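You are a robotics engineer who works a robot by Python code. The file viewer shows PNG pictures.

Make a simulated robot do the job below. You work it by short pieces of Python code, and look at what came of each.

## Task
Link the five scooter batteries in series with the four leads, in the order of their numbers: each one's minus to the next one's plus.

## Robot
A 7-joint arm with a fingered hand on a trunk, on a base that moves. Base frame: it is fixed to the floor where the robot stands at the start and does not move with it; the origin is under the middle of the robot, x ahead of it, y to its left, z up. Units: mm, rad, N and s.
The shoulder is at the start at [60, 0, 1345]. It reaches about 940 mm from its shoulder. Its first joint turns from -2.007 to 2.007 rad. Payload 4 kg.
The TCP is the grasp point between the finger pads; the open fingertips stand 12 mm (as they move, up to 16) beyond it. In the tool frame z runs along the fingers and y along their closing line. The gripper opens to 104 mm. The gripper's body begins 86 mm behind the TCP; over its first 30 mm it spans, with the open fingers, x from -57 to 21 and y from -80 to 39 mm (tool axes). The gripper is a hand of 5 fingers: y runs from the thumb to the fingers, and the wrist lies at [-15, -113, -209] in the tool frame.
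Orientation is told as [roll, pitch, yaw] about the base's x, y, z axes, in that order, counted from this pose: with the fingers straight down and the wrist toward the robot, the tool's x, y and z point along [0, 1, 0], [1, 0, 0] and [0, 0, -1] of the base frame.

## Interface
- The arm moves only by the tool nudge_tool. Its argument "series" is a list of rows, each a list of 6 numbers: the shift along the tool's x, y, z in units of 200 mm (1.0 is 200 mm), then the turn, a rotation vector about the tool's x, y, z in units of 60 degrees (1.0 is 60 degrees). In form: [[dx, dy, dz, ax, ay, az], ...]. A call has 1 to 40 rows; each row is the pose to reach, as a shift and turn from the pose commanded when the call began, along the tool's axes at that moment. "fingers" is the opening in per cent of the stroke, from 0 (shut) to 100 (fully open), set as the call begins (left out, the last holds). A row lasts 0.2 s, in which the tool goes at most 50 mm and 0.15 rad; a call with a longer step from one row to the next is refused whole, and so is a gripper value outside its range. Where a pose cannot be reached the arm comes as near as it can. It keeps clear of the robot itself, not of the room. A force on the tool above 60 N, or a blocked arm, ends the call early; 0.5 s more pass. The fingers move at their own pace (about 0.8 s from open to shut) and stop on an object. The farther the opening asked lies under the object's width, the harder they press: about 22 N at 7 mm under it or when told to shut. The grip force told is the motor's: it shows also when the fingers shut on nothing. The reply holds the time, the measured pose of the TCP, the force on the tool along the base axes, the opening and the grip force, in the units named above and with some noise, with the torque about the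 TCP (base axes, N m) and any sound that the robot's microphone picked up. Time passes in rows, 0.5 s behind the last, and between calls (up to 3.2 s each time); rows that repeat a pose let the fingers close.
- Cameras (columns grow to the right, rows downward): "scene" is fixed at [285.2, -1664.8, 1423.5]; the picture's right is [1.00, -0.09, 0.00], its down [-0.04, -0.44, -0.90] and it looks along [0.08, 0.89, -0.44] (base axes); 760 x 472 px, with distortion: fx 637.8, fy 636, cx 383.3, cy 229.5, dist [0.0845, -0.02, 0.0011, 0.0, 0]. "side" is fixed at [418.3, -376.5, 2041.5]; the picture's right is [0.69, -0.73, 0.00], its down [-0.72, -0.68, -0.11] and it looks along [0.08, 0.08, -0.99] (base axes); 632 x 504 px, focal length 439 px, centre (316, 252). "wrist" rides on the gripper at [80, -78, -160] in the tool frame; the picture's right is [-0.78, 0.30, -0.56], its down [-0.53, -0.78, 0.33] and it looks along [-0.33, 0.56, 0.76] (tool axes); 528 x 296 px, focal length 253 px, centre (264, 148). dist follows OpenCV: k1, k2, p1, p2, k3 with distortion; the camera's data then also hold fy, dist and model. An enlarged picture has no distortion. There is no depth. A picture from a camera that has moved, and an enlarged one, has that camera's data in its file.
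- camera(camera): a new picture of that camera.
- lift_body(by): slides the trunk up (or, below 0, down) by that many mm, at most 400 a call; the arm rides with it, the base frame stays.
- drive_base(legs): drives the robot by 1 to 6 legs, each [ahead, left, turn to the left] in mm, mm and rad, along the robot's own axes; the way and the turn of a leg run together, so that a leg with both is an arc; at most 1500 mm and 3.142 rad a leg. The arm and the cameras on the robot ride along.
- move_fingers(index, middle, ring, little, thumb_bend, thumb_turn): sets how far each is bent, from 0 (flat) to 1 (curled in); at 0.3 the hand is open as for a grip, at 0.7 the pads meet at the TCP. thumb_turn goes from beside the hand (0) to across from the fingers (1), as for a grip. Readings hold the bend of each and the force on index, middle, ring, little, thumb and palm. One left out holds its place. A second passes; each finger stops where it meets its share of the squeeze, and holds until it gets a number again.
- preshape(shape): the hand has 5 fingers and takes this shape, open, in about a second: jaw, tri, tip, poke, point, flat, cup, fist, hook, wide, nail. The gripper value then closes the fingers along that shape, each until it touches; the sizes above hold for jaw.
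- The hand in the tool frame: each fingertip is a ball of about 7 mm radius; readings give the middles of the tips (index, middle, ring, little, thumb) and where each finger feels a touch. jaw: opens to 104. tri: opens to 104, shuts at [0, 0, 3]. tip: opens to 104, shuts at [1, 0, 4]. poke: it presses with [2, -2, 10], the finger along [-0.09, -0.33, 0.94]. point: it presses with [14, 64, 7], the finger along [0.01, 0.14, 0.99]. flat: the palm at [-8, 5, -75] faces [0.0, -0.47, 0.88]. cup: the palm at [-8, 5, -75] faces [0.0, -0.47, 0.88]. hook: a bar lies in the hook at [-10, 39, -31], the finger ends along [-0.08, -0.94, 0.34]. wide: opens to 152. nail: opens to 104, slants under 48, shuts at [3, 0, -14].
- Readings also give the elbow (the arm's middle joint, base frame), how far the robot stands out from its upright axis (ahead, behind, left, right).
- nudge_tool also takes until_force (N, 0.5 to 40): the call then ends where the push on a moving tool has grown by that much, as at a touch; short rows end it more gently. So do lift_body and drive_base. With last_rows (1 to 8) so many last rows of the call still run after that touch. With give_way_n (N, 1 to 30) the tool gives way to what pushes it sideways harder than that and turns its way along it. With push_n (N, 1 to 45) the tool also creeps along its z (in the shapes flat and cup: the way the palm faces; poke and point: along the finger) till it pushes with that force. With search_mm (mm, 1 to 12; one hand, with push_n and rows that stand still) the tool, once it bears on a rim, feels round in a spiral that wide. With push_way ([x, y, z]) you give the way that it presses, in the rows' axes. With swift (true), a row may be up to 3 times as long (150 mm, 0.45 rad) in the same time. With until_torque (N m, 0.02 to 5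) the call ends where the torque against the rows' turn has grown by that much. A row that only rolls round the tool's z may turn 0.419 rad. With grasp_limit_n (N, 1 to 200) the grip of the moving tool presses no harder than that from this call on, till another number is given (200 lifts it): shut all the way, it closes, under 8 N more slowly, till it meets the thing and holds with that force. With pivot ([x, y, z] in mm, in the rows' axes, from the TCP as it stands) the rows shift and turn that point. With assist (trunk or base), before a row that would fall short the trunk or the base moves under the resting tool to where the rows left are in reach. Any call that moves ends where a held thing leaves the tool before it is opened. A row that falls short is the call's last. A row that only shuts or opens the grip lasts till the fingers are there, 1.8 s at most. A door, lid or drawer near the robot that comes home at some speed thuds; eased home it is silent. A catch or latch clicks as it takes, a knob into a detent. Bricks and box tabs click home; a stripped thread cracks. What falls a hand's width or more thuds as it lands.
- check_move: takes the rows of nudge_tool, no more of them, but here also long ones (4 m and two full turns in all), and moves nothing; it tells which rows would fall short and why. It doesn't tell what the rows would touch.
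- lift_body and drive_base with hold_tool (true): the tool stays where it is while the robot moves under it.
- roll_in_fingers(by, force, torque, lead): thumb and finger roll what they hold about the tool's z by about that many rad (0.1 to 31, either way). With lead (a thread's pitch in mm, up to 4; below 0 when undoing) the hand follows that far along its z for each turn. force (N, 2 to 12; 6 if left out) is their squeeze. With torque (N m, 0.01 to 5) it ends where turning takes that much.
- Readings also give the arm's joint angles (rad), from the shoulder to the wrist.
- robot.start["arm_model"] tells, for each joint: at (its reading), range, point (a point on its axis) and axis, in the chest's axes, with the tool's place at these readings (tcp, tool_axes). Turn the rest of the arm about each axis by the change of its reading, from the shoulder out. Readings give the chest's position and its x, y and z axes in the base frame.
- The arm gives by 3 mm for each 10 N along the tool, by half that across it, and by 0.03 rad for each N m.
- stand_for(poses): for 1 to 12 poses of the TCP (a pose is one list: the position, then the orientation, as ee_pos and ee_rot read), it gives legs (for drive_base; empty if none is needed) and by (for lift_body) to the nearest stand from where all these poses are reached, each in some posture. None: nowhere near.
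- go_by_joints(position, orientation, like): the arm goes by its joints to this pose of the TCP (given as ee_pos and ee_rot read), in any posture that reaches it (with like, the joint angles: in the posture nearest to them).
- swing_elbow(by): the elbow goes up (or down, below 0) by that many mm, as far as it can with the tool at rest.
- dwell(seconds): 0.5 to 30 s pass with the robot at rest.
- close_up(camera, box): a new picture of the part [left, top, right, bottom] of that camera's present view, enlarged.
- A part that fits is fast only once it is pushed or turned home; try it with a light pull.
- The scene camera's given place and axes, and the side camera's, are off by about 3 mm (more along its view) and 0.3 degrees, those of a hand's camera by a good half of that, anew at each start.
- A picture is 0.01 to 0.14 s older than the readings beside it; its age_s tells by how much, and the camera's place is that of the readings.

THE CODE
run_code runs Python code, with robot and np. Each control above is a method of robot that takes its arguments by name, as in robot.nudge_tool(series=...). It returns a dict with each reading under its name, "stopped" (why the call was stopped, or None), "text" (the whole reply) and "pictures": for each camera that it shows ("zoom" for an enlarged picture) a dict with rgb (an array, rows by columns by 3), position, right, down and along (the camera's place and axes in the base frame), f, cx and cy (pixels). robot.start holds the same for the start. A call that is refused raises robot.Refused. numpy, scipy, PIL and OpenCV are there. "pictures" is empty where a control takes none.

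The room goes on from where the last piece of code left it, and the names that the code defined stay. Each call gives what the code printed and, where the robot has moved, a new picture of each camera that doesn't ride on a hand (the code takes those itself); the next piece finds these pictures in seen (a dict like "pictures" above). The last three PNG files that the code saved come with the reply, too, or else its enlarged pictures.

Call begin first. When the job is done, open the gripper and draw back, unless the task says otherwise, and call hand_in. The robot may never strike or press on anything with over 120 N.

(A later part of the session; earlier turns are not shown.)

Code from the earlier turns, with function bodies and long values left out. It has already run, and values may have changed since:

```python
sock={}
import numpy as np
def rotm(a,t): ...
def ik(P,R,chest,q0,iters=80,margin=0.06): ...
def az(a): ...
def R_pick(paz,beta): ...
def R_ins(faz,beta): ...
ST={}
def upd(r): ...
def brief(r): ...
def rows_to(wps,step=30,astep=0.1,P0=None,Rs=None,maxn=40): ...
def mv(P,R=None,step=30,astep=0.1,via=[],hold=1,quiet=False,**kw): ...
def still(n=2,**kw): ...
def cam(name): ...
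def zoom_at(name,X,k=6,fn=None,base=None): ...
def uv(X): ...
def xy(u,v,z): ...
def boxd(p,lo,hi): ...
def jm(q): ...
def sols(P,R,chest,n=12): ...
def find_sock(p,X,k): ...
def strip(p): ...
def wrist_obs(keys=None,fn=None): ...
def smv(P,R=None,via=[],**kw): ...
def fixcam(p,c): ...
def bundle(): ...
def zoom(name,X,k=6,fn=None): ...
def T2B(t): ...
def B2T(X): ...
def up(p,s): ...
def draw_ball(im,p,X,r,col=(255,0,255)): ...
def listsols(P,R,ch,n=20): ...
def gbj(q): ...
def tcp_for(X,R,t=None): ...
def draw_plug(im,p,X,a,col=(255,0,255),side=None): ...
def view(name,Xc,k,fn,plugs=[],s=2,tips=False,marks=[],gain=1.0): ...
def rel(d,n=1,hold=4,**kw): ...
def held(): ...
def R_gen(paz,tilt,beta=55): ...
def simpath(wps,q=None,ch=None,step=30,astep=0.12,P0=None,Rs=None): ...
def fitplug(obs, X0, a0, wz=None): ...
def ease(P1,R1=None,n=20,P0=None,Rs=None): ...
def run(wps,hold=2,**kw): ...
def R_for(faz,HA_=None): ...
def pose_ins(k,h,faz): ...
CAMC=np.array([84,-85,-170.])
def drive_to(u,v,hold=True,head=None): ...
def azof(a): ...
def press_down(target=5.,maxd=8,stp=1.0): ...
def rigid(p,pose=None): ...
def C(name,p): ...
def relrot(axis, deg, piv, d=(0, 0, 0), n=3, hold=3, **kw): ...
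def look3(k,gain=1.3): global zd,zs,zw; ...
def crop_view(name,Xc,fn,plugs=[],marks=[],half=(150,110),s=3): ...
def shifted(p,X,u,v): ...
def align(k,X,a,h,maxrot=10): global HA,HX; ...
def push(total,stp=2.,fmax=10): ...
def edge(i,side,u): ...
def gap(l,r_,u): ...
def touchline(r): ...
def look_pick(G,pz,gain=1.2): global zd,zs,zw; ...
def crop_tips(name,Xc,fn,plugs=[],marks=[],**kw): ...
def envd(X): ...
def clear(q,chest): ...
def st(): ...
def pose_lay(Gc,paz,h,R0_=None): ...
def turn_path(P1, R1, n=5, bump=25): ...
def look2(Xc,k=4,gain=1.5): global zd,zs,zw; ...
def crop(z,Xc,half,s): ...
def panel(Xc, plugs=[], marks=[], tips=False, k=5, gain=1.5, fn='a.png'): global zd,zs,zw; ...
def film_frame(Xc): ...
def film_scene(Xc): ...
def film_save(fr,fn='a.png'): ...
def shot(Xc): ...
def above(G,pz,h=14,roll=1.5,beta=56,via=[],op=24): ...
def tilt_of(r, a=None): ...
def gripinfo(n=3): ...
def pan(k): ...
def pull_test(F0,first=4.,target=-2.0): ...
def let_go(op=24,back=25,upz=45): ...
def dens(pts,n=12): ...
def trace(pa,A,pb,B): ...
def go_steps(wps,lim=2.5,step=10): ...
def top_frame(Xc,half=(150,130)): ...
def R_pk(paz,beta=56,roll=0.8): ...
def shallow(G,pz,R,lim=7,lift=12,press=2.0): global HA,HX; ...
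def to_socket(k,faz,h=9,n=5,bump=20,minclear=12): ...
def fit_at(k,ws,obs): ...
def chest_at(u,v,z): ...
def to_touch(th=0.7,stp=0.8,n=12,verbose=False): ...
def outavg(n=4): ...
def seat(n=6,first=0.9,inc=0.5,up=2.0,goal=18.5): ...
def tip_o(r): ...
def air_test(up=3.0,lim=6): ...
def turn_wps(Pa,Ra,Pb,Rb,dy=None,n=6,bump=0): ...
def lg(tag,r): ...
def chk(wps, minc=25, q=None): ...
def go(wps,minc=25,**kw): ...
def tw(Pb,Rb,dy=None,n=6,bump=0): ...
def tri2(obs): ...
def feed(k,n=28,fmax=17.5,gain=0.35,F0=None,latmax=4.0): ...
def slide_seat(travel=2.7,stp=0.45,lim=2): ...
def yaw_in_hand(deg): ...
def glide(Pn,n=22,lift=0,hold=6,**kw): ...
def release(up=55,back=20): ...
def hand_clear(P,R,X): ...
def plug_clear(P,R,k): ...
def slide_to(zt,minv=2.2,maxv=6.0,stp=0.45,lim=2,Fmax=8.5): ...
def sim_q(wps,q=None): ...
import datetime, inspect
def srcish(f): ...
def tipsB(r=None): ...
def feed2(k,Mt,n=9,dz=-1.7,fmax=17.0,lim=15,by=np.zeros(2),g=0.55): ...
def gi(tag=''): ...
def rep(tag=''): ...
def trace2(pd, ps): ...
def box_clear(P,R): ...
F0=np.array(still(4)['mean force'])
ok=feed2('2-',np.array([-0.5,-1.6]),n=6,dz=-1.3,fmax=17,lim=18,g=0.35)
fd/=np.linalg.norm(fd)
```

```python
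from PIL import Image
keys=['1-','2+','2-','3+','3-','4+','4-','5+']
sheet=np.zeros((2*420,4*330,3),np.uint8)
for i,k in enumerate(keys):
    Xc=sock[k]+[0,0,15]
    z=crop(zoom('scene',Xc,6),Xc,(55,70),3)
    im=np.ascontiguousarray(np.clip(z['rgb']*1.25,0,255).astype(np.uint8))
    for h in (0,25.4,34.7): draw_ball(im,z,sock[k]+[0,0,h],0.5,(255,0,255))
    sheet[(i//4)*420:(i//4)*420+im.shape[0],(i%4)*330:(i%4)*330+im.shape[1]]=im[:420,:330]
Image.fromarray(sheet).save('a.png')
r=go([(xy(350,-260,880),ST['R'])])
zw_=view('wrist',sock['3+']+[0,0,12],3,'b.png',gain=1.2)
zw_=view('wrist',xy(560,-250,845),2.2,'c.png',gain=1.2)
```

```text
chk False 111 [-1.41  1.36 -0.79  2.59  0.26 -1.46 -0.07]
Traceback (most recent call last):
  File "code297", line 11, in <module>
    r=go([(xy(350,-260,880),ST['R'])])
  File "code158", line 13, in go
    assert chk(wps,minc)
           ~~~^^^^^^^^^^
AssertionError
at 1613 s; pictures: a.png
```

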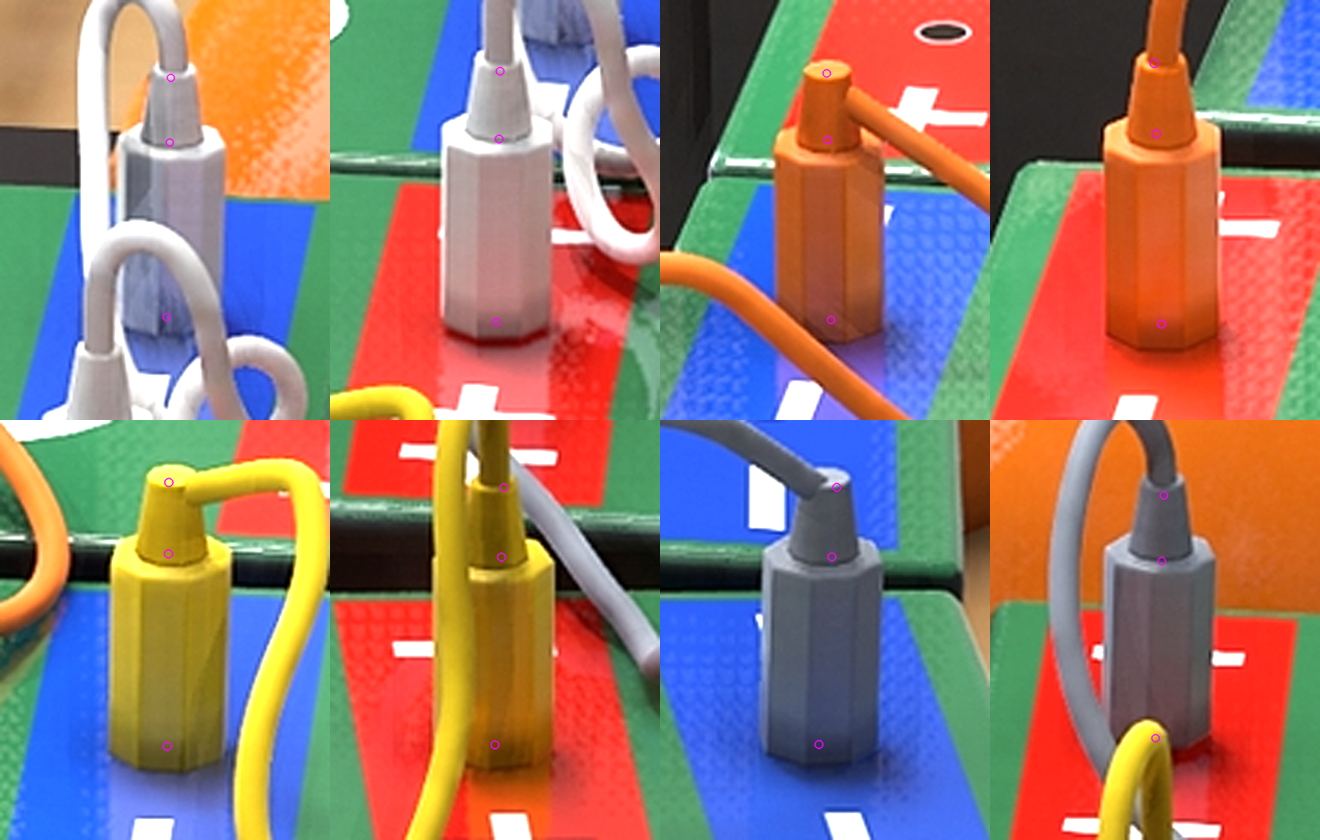

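```python
print(uv(ST['P']+ST['R']@CAMC))
P1=ST['P']+xy(-5,25,-8)
print(sim_q([(P1,ST['R'])]))
def wsheet(keys,fn):
    ims=[]
    for k in keys:
        z=up(zoom('wrist',sock[k]+[0,0,12],6),1.5)
        im=np.ascontiguousarray(np.clip(z['rgb']*1.15,0,255).astype(np.uint8))
        draw_ball(im,z,sock[k],0.3,(255,0,255))
        ims.append(im)
    Image.fromarray(np.vstack([np.hstack(ims[i:i+2]) for i in range(0,len(ims),2)])).save(fn)
wsheet(['1-','2+','5+','2-'],'a.png')
```

```text
[ 181.31 -263.43  885.7 ]
(True, 107, np.float64(1.12), array([-1.66,  1.34, -0.92,  2.48,  0.23, -1.12,  0.02]))
at 1613 s; pictures: a.png
```

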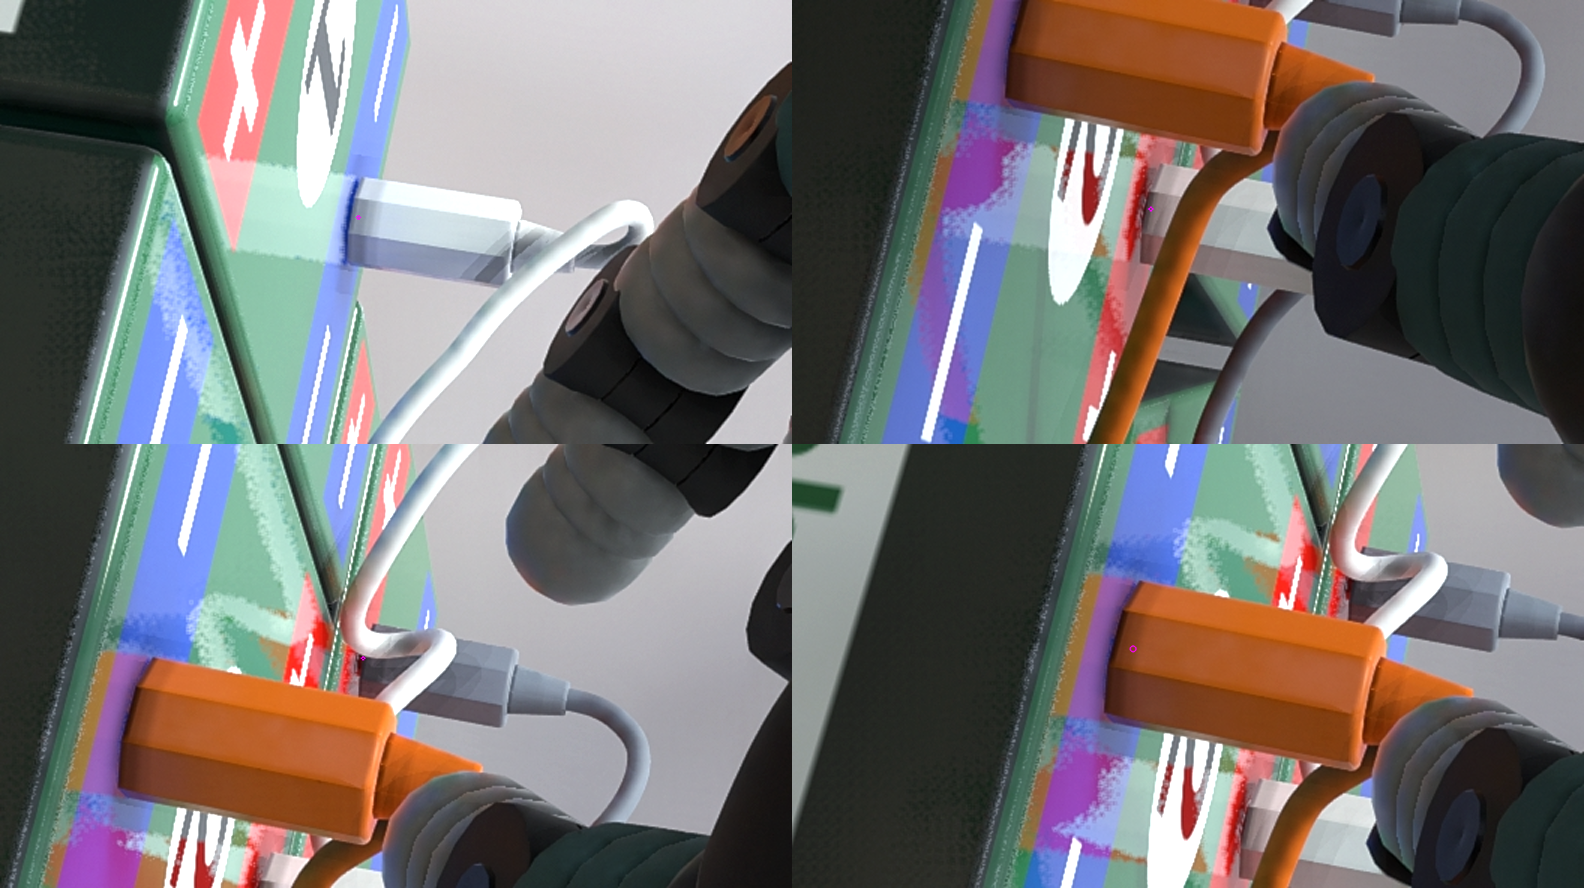

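```python
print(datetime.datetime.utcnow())
r=drive_to(-90,-450,hold=False)
r=still(5,fingers=100)
cam=ST['P']+ST['R']@CAMC; print(uv(cam),uv(ST['P']))
r=upd(robot.lift_body(by=float(834-cam[2])))
cam=ST['P']+ST['R']@CAMC; print(uv(cam),uv(ST['P']),r['stopped'])
z=view('wrist',xy(520,-220,845),1.6,'b.png',gain=1.1)
wsheet(['1-','2+','5+','2-','3+','3-'],'a.png')
```

```text
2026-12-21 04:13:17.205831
pos [238.9, -268.2, 871.1] rot [-0.976, -0.142, 1.188] F [-0.4, -1.0, 0.3] gap 18.6 ff 0.1 stop None
[-186.6, -422.8, 0.004] [-1.6   1.36 -0.94  2.52  0.19 -1.22  0.05] [-132.7, -78.7, 1160.6]
[  91.6  -265.76  884.5 ] [ 291.25 -209.85  871.1 ]
[  91.36 -266.53  834.6 ] [ 291.01 -210.62  821.2 ] None
Traceback (most recent call last):
  File "code299", line 7, in <module>
    z=view('wrist',xy(520,-220,845),1.6,'b.png',gain=1.1)
  File "code18", line 16, in view
    z=up(zoom(name,Xc,k),s);im=np.clip(z['rgb']*gain,0,255).astype(np.uint8)
         ~~~~^^^^^^^^^^^
  File "code14", line 5, in zoom
    def zoom(name,X,k=6,fn=None): return C(name,zoom_at(name,X,k,fn))
                                                ~~~~~~~^^^^^^^^^^^^^
TypeError: 'numpy.ndarray' object is not callable
at 1617 s; pictures: scene, side
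```

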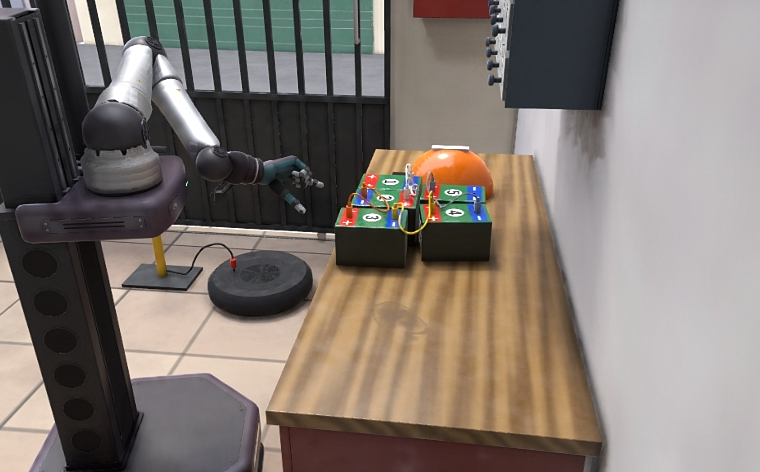

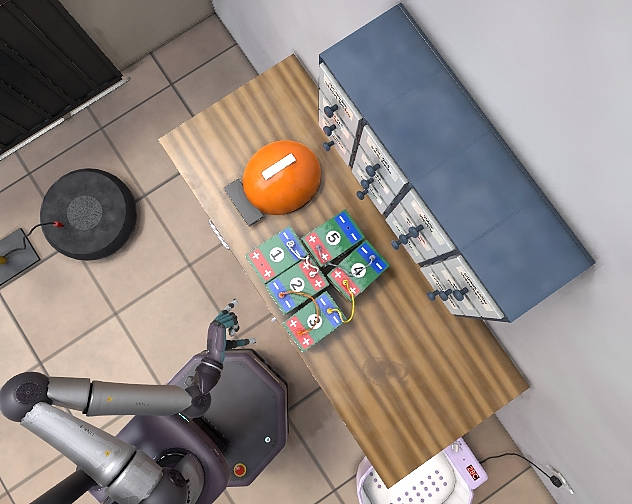

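```python
srcish(zoom_at)
def cam(name,*a,**k): return robot.camera(camera=name)['pictures'][name]
z=view('wrist',xy(520,-220,845),1.6,'b.png',gain=1.1)
wsheet(['1-','2+','5+','2-','3+','3-'],'a.png')
```

```text
----- zoom_at ('name', 'X', 'k', 'fn', 'base', 'p', 'W', 'H', 'u', 'v', 'x', 'y', 'r2', 's', 'w', 'h', 'l', 't', 'z')
LFAST:base POP_JU:to L1 LFAST:base JUMP_F:to L2 LGLOBA:cam + NULL LFAST:name CALL: SFAST:p LGLOBA:FULL LFAST:name BSUBSC: UNPACK: SFAST_:W, H LGLOBA:proj + NULL LFAST_:p, X CALL: UNPACK: SFAST_:u, v LCONST:'dist' LFAST:p CONTAI: POP_JU:to L3 LFAST_:u, p LCONST:'cx' BSUBSC: BOP:- LFAST:p LCONST:'f' BSUBSC: BOP:/ SFAST_:x, v LFAST:p LCONST:'cy' BSUBSC: BOP:- LFAST:p LCONST:'fy' BSUBSC: BOP:/ SFAST_:y, x LFAST:x BOP:* LFAST_:y, y BOP:* BOP:+ SFAST:r2 LCONST:1 LFAST:p LCONST:'dist' BSUBSC: LCONST:0 BSUBSC: LFAST:r2 BOP:* BOP:+ LFAST:p LCONST:'dist' BSUBSC: LCONST:1 BSUBSC: LFAST:r2 BOP:* LFAST:r2 BOP:* BOP:+ SFAST:s LFAST:p LCONST:'cx' BSUBSC: LFAST:p LCONST:'f' BSUBSC: LFAST:x BOP:* LFAST:s BOP:* BOP:+ SFAST_:u, p LCONST:'cy' BSUBSC: LFAST:p LCONST:'fy' BSUBSC: LFAST:y BOP:* LFAST:s BOP:* BOP:+ SFAST:v LFAST_:W, k BOP:/ LFAST_:H, k BOP:/ SFAST_:h, w LGLOBA:min + NULL LGLOBA:max + NULL LFAST_:u, w LCONST:2 BOP:/ BOP:- LCONST:0 CALL: LFAST_:W, w BOP:- CALL: SFAST:l LGLOBA:min + NULL LGLOBA:max + NULL LFAST_:v, h LCONST:2 BOP:/ BOP:- LCONST:0 CALL: LFAST_:H, h BOP:- CALL: SFAST:t LGLOBA:robot LATTR:close_up + NULL|self LFAST:name LGLOBA:int + NULL LGLOBA:round + NULL LFAST:l CALL: CALL: LGLOBA:int + NULL LGLOBA:round + NULL LFAST:t CALL: CALL: LGLOBA:int + NULL LGLOBA:round + NULL LFAST:l LFAST:w BOP:+ CALL: CALL: LGLOBA:int + NULL LGLOBA:round + NULL LFAST:t LFAST:h BOP:+ CALL: CALL: BUILD_: LCONST:('camera', 'box') CALL_K: LCONST:'pictures' BSUBSC: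 LCONST:'zoom' BSUBSC: SFAST:z LFAST:fn TO_BOO: POP_JU:to L4 LGLOBA:save + NULL LFAST:z LFAST:fn CALL: POP_TO: LFAST:z RETURN:
at 1617 s; pictures: b.png, a.png
```

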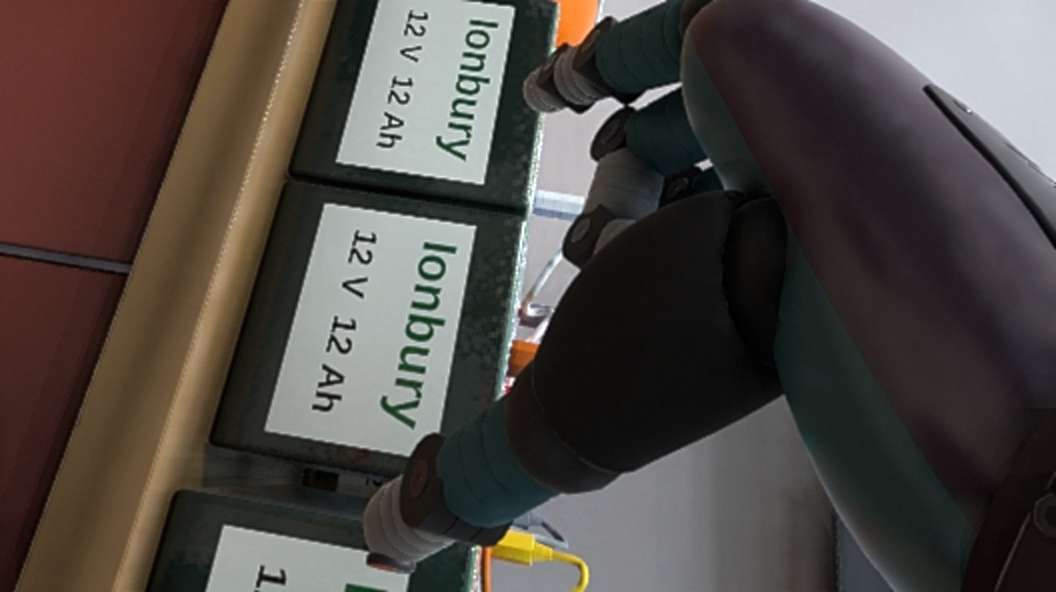

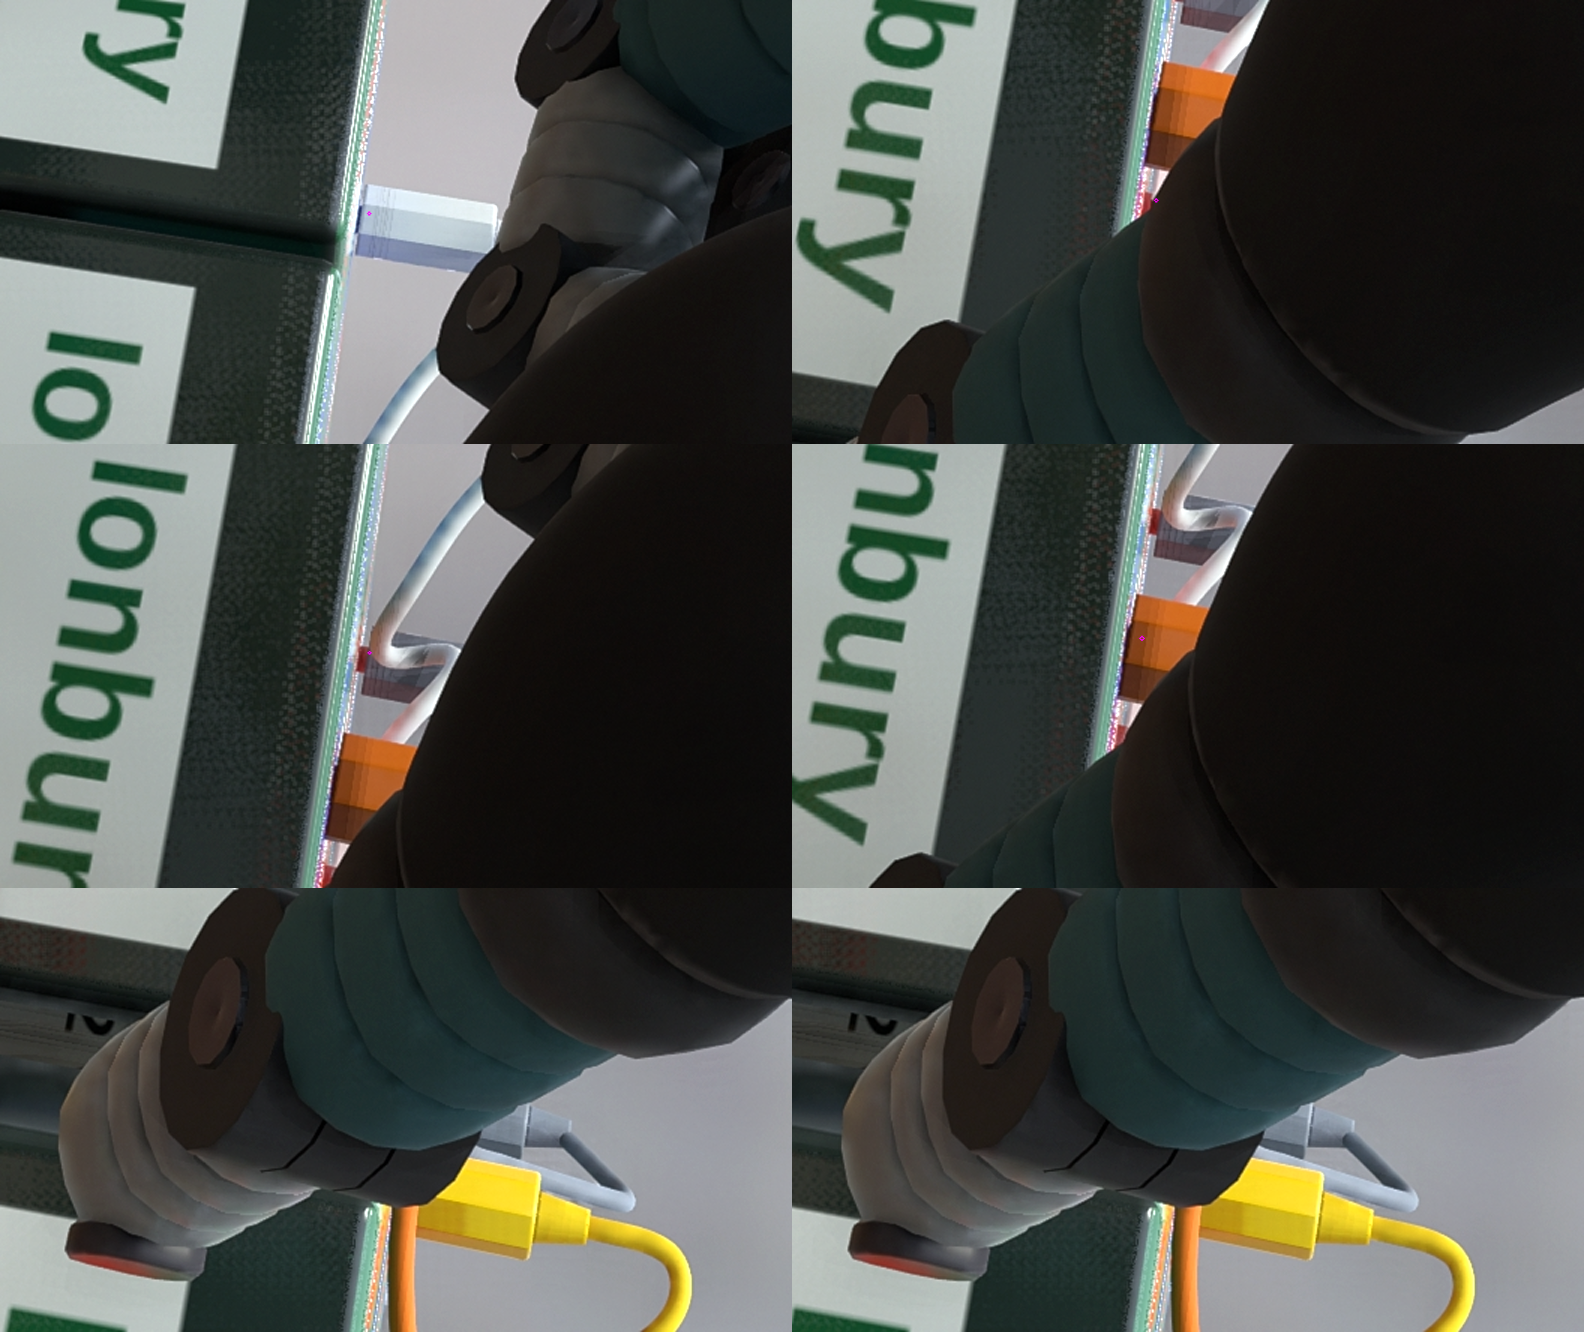

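```python
Cc=ST['P']+ST['R']@CAMC
Rn=rotm(np.array([0,0,1.0]),np.radians(-6))@ST['R'] if False else None
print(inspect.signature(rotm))
from scipy.spatial.transform import Rotation as Rot
vh=xy(0,1,0)
Rn=Rot.from_rotvec(-vh*np.radians(14)).as_matrix()@ST['R']
Cn=xy(110,-255,833)
Pn=Cn-Rn@CAMC; print(uv(Pn))
w=tw(Pn,Rn,n=3); print(sim_q(w))
r=go(w,fingers=20)
print(uv(ST['P']+ST['R']@CAMC))
z=view('wrist',xy(520,-220,845),1.6,'b.png',gain=1.1)
wsheet(['1-','2+','5+','2-','3+','3-','4+','4-'],'a.png')
```

```text
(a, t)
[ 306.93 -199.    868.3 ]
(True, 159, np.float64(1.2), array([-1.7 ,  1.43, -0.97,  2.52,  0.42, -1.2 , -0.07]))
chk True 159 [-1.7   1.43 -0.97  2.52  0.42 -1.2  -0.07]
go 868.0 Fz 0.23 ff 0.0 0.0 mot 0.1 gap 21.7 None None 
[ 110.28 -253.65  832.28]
at 1620 s; pictures: scene, side, b.png, a.png
```

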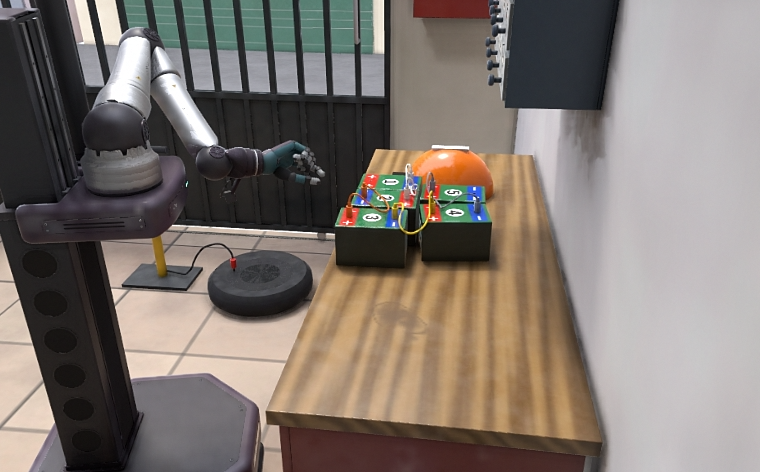

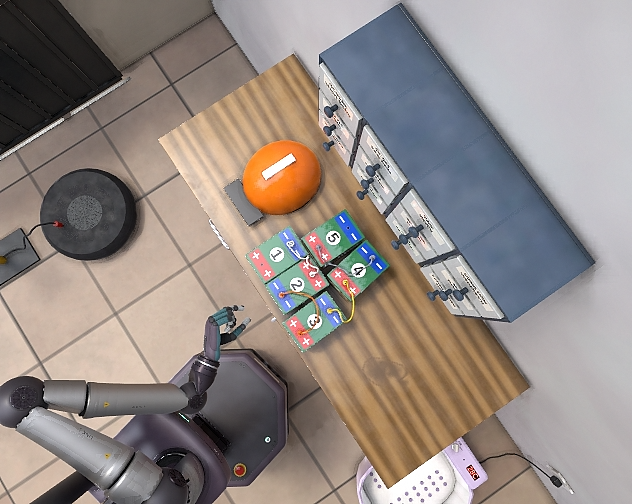

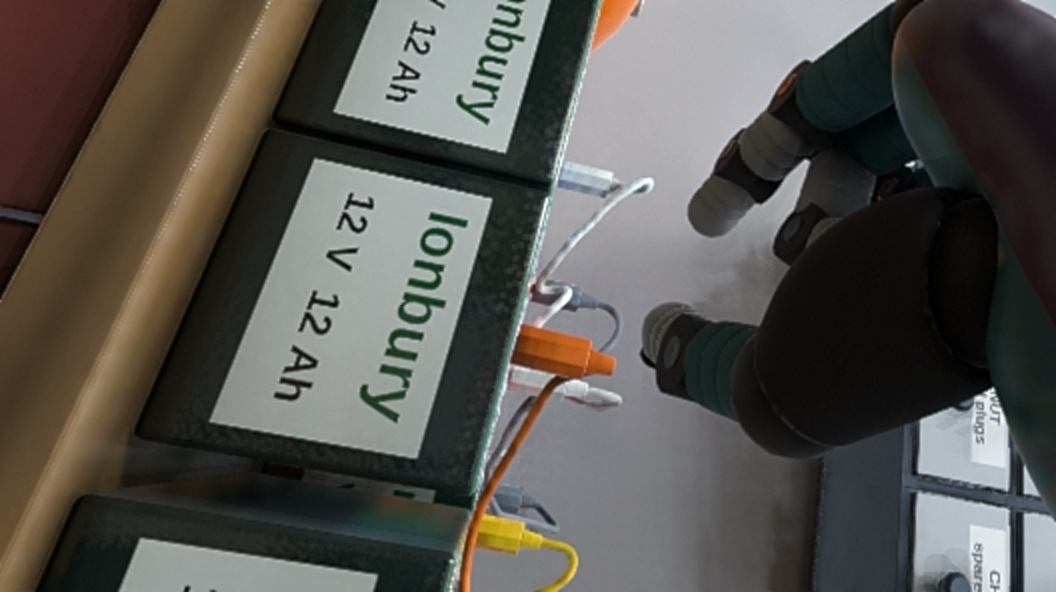

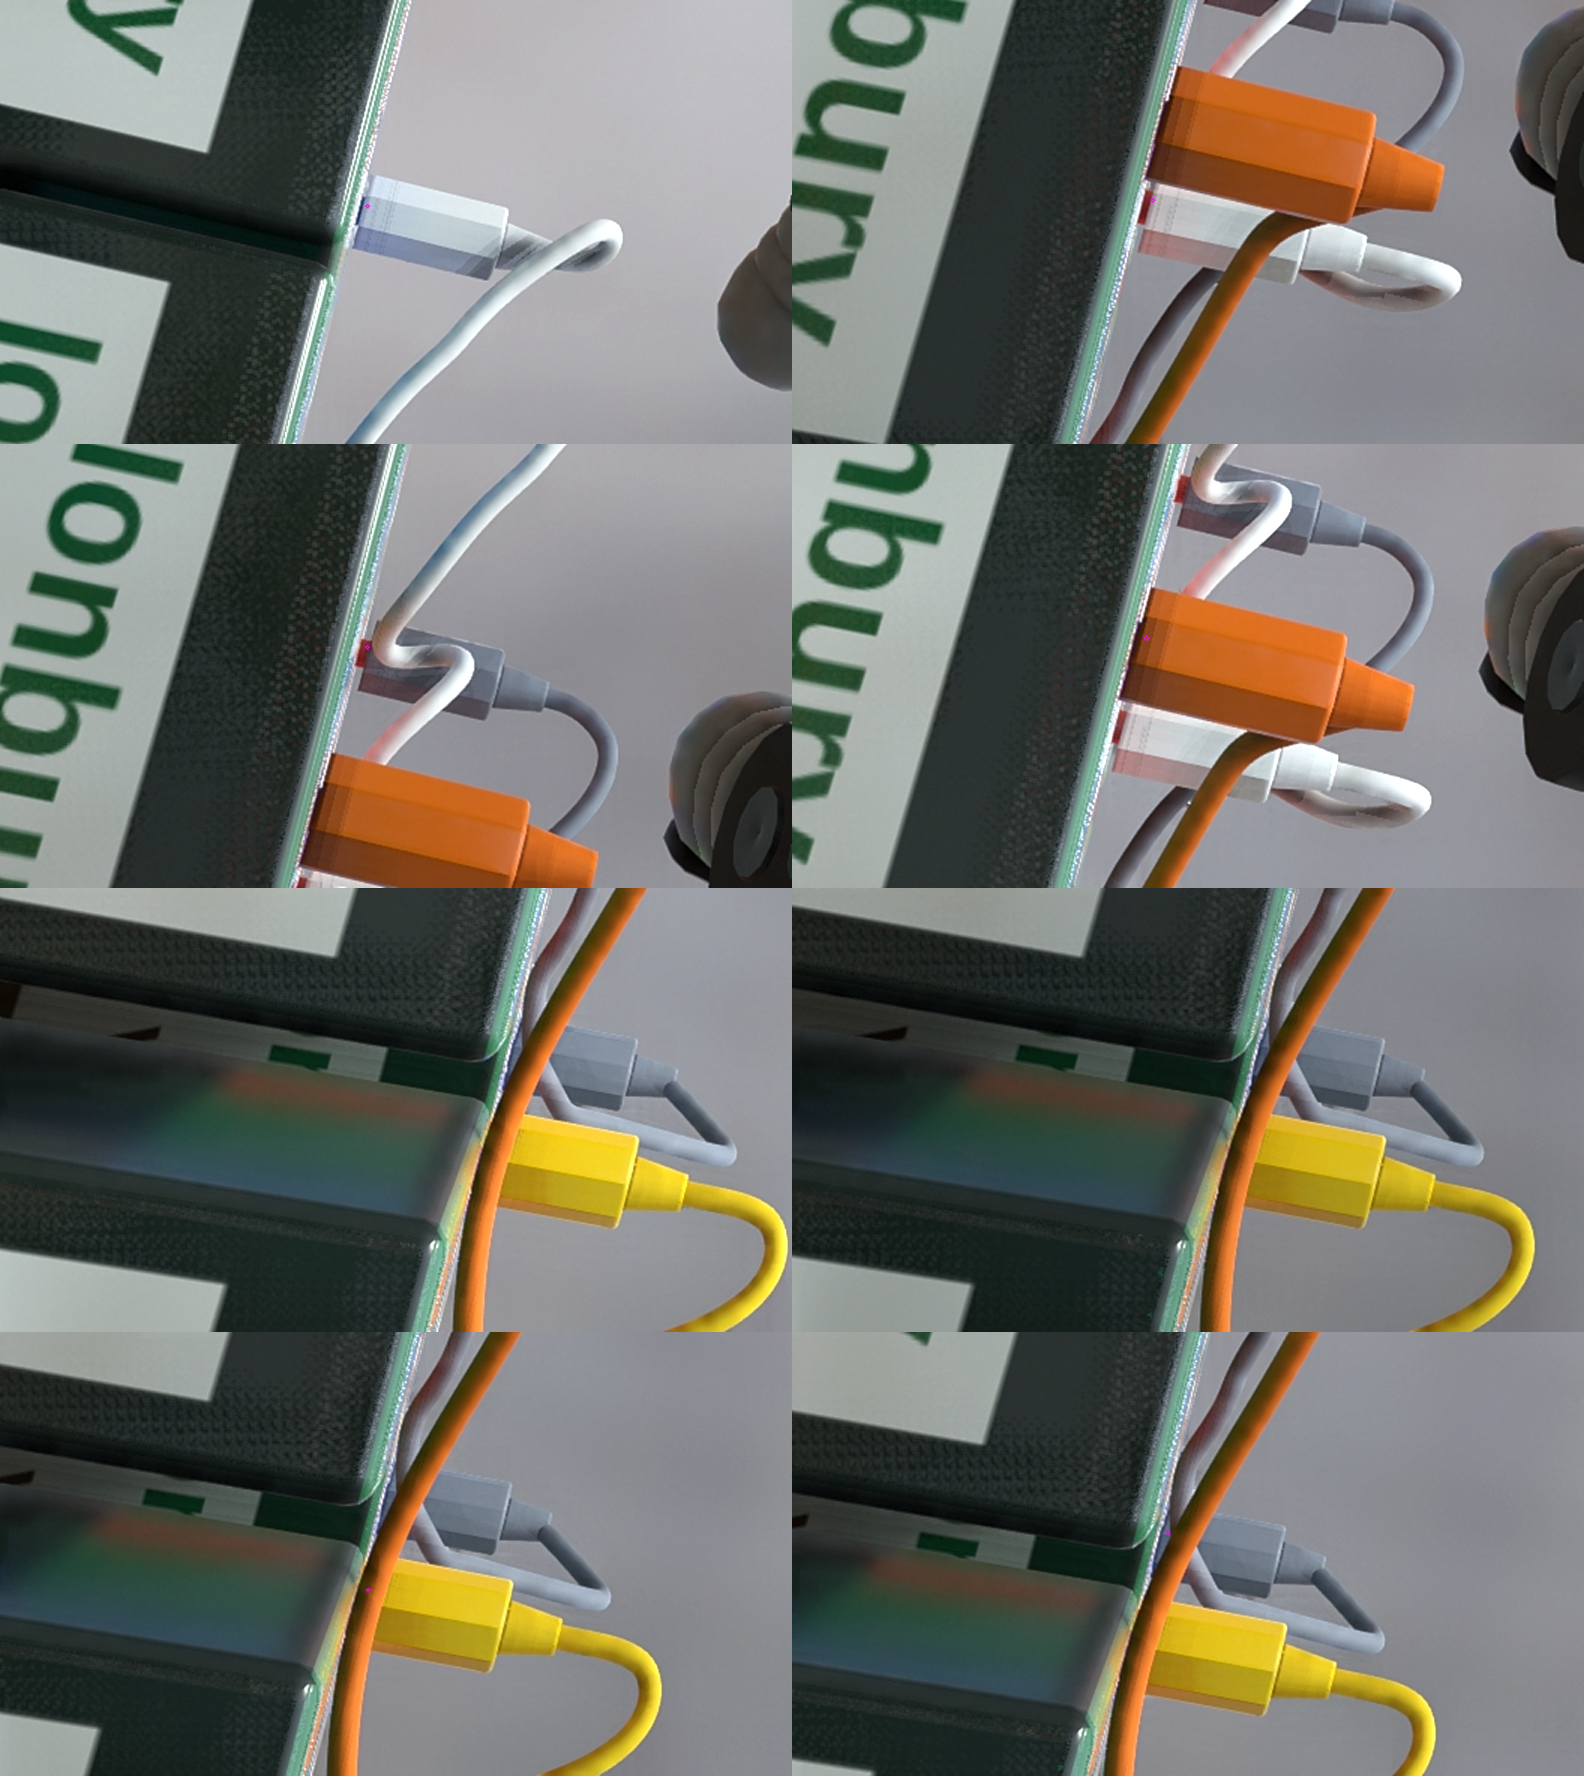

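```python
r=drive_to(-90,-600,hold=False)
print(uv(ST['P']+ST['R']@CAMC))
z=view('wrist',xy(520,-290,845),1.6,'b.png',gain=1.1)
wsheet(['3+','3-','4+','4-','2+','5+'],'a.png')
```

```text
pos [224.5, -401.6, 866.7] rot [-1.224, -0.18, 1.227] F [0.3, 0.0, 0.5] gap 21.4 ff 0.1 stop None
[-212.0, -565.4, 0.003] [-1.61  1.29 -0.9   2.52  0.43 -1.25 -0.23] [-168.9, -229.6, 1133.1]
[ 109.38 -398.94  830.61]
at 1621 s; pictures: scene, side, b.png, a.png
```

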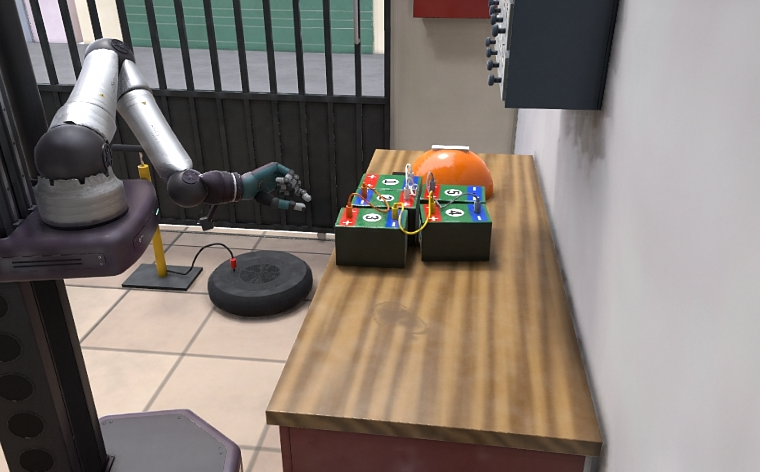

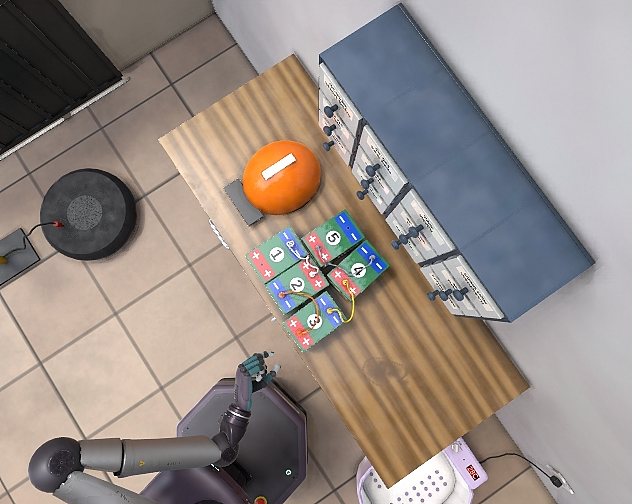

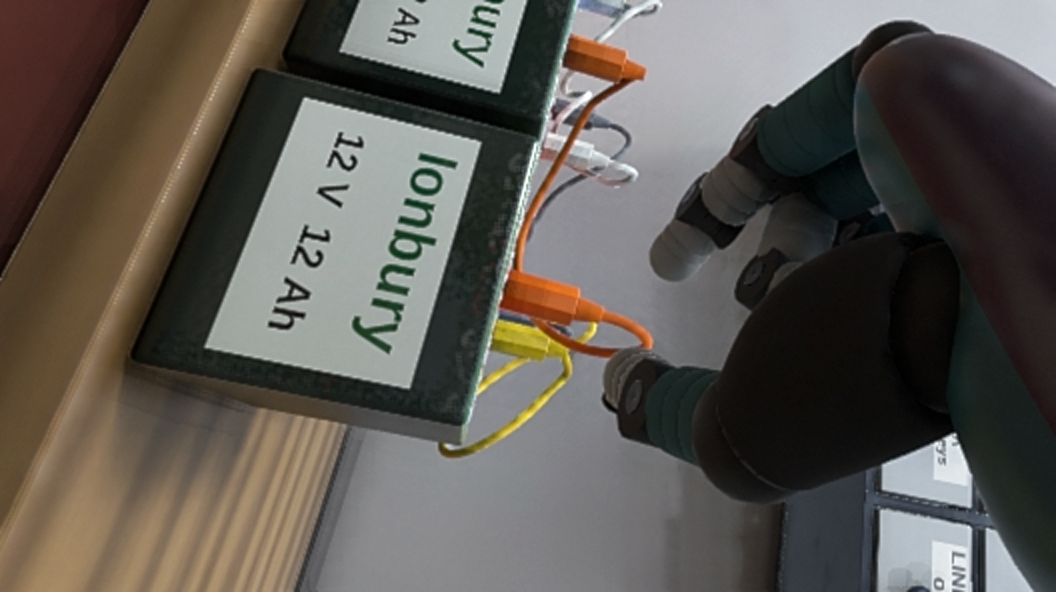

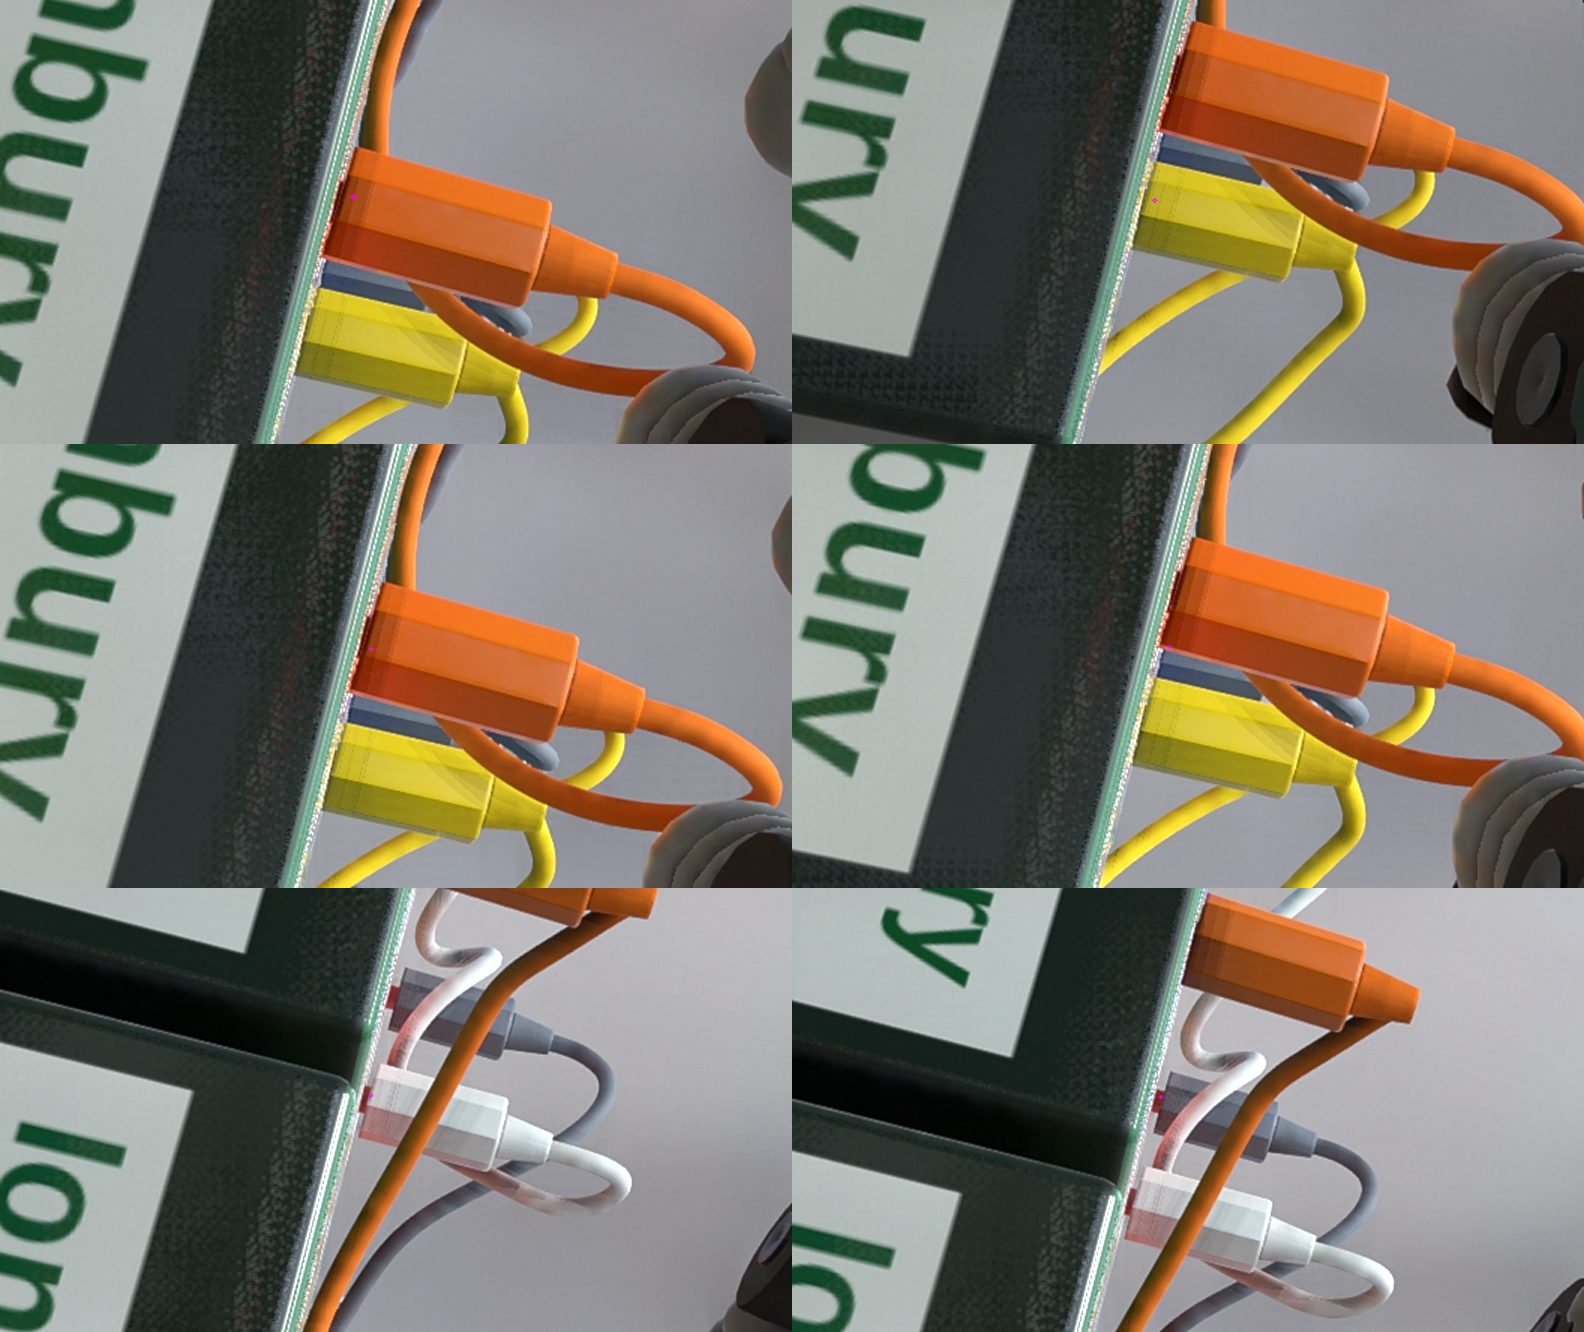

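```python
zd_=view('side',xy(545,-165,850),6,'b.png'); zs_=view('scene',xy(545,-165,850),6,'c.png')
HXp=np.array([1.3,0,3.0])
def R_press(faz,beta,sk=-0.05):
    h=np.array([np.sin(np.radians(beta)),sk,np.cos(np.radians(beta))]); h/=np.linalg.norm(h)
    R=R_for(faz,h); return R
def pose_press(k,faz,beta,h=17.0,up=0):
    R=R_press(faz,beta); return sock[k]+[0,0,h+up]-R@HXp,R
allk=['1-','2+','2-','3+','3-','4+','4-','5+']
for k,fazs in (('5+',(-115,-100,-85)),('2+',(-25,-10,5)),('1-',(-90,-60,-30))):
    for faz in fazs:
        for beta in (15,30):
            P,R=pose_press(k,faz,beta)
            cl=min((round(plug_clear(P,R,j)),j) for j in allk if j!=k)
            out=[]
            for v_ in (-450,-250):
                ch=chest_at(0,v_,1083); S=sols(P,R,ch,n=6)
                if S:
                    b=max(S,key=lambda q:min(clear(q,ch),60)+100*min(jm(q),0.4)); out.append((v_,round(clear(b,ch)),round(jm(b),2)))
            print(k,faz,beta,np.round(R@np.array([np.sin(np.radians(beta)),-0.05,np.cos(np.radians(beta))]),2),'y az',round(azof(R[:,1])),cl,out)
```

```text
5+ -115 15 [ 0.  0. -1.] y az -25 (22, '1-') [(-450, 95, np.float64(0.76)), (-250, 95, np.float64(0.83))]
5+ -115 30 [-0. -0. -1.] y az -25 (14, '1-') [(-450, 87, np.float64(0.8)), (-250, 87, np.float64(0.91))]
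5+ -100 15 [ 0. -0. -1.] y az -10 (29, '1-') [(-450, 95, np.float64(0.81)), (-250, 95, np.float64(0.75))]
5+ -100 30 [ 0. -0. -1.] y az -10 (17, '1-') [(-450, 87, np.float64(0.72)), (-250, 87, np.float64(0.81))]
5+ -85 15 [-0.  0. -1.] y az 5 (35, '2+') [(-450, 95, np.float64(1.01)), (-250, 95, np.float64(0.71))]
5+ -85 30 [ 0.  0. -1.] y az 5 (25, '1-') [(-450, 87, np.float64(0.75)), (-250, 87, np.float64(0.71))]
2+ -25 15 [ 0. -0. -1.] y az 65 (42, '5+') [(-450, 95, np.float64(0.77)), (-250, 96, np.float64(0.74))]
2+ -25 30 [ 0. -0. -1.] y az 65 (45, '1-') [(-450, 87, np.float64(0.62)), (-250, 87, np.float64(0.57))]
2+ -10 15 [ 0. -0. -1.] y az 80 (47, '3-') [(-450, 95, np.float64(0.65)), (-250, 95, np.float64(0.61))]
2+ -10 30 [ 0.  0. -1.] y az 80 (45, '3-') [(-450, 87, np.float64(0.65)), (-250, 87, np.float64(0.58))]
2+ 5 15 [ 0.  0. -1.] y az 95 (46, '3-') [(-450, 95, np.float64(0.41)), (-250, 95, np.float64(0.49))]
2+ 5 30 [-0.  0. -1.] y az 95 (36, '3-') [(-450, 87, np.float64(0.57)), (-250, 87, np.float64(0.56))]
1- -90 15 [ 0. -0. -1.] y az 0 (50, '5+') [(-450, 95, np.float64(0.68)), (-250, 95, np.float64(0.59))]
1- -90 30 [ 0. -0. -1.] y az 0 (51, '5+') [(-450, 87, np.float64(0.53)), (-250, 87, np.float64(0.64))]
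1- -60 15 [-0.  0. -1.] y az 30 (57, '5+') [(-450, 95, np.float64(0.86)), (-250, 95, np.float64(0.56))]
1- -60 30 [-0. -0. -1.] y az 30 (57, '5+') [(-450, 87, np.float64(0.81)), (-250, 87, np.float64(0.49))]
1- -30 15 [-0. -0. -1.] y az 60 (52, '5+') [(-450, 95, np.float64(0.89)), (-250, 95, np.float64(0.68))]
1- -30 30 [-0. -0. -1.] y az 60 (52, '5+') [(-450, 87, np.float64(0.77)), (-250, 87, np.float64(0.52))]
at 1621 s; pictures: b.png, c.png
```

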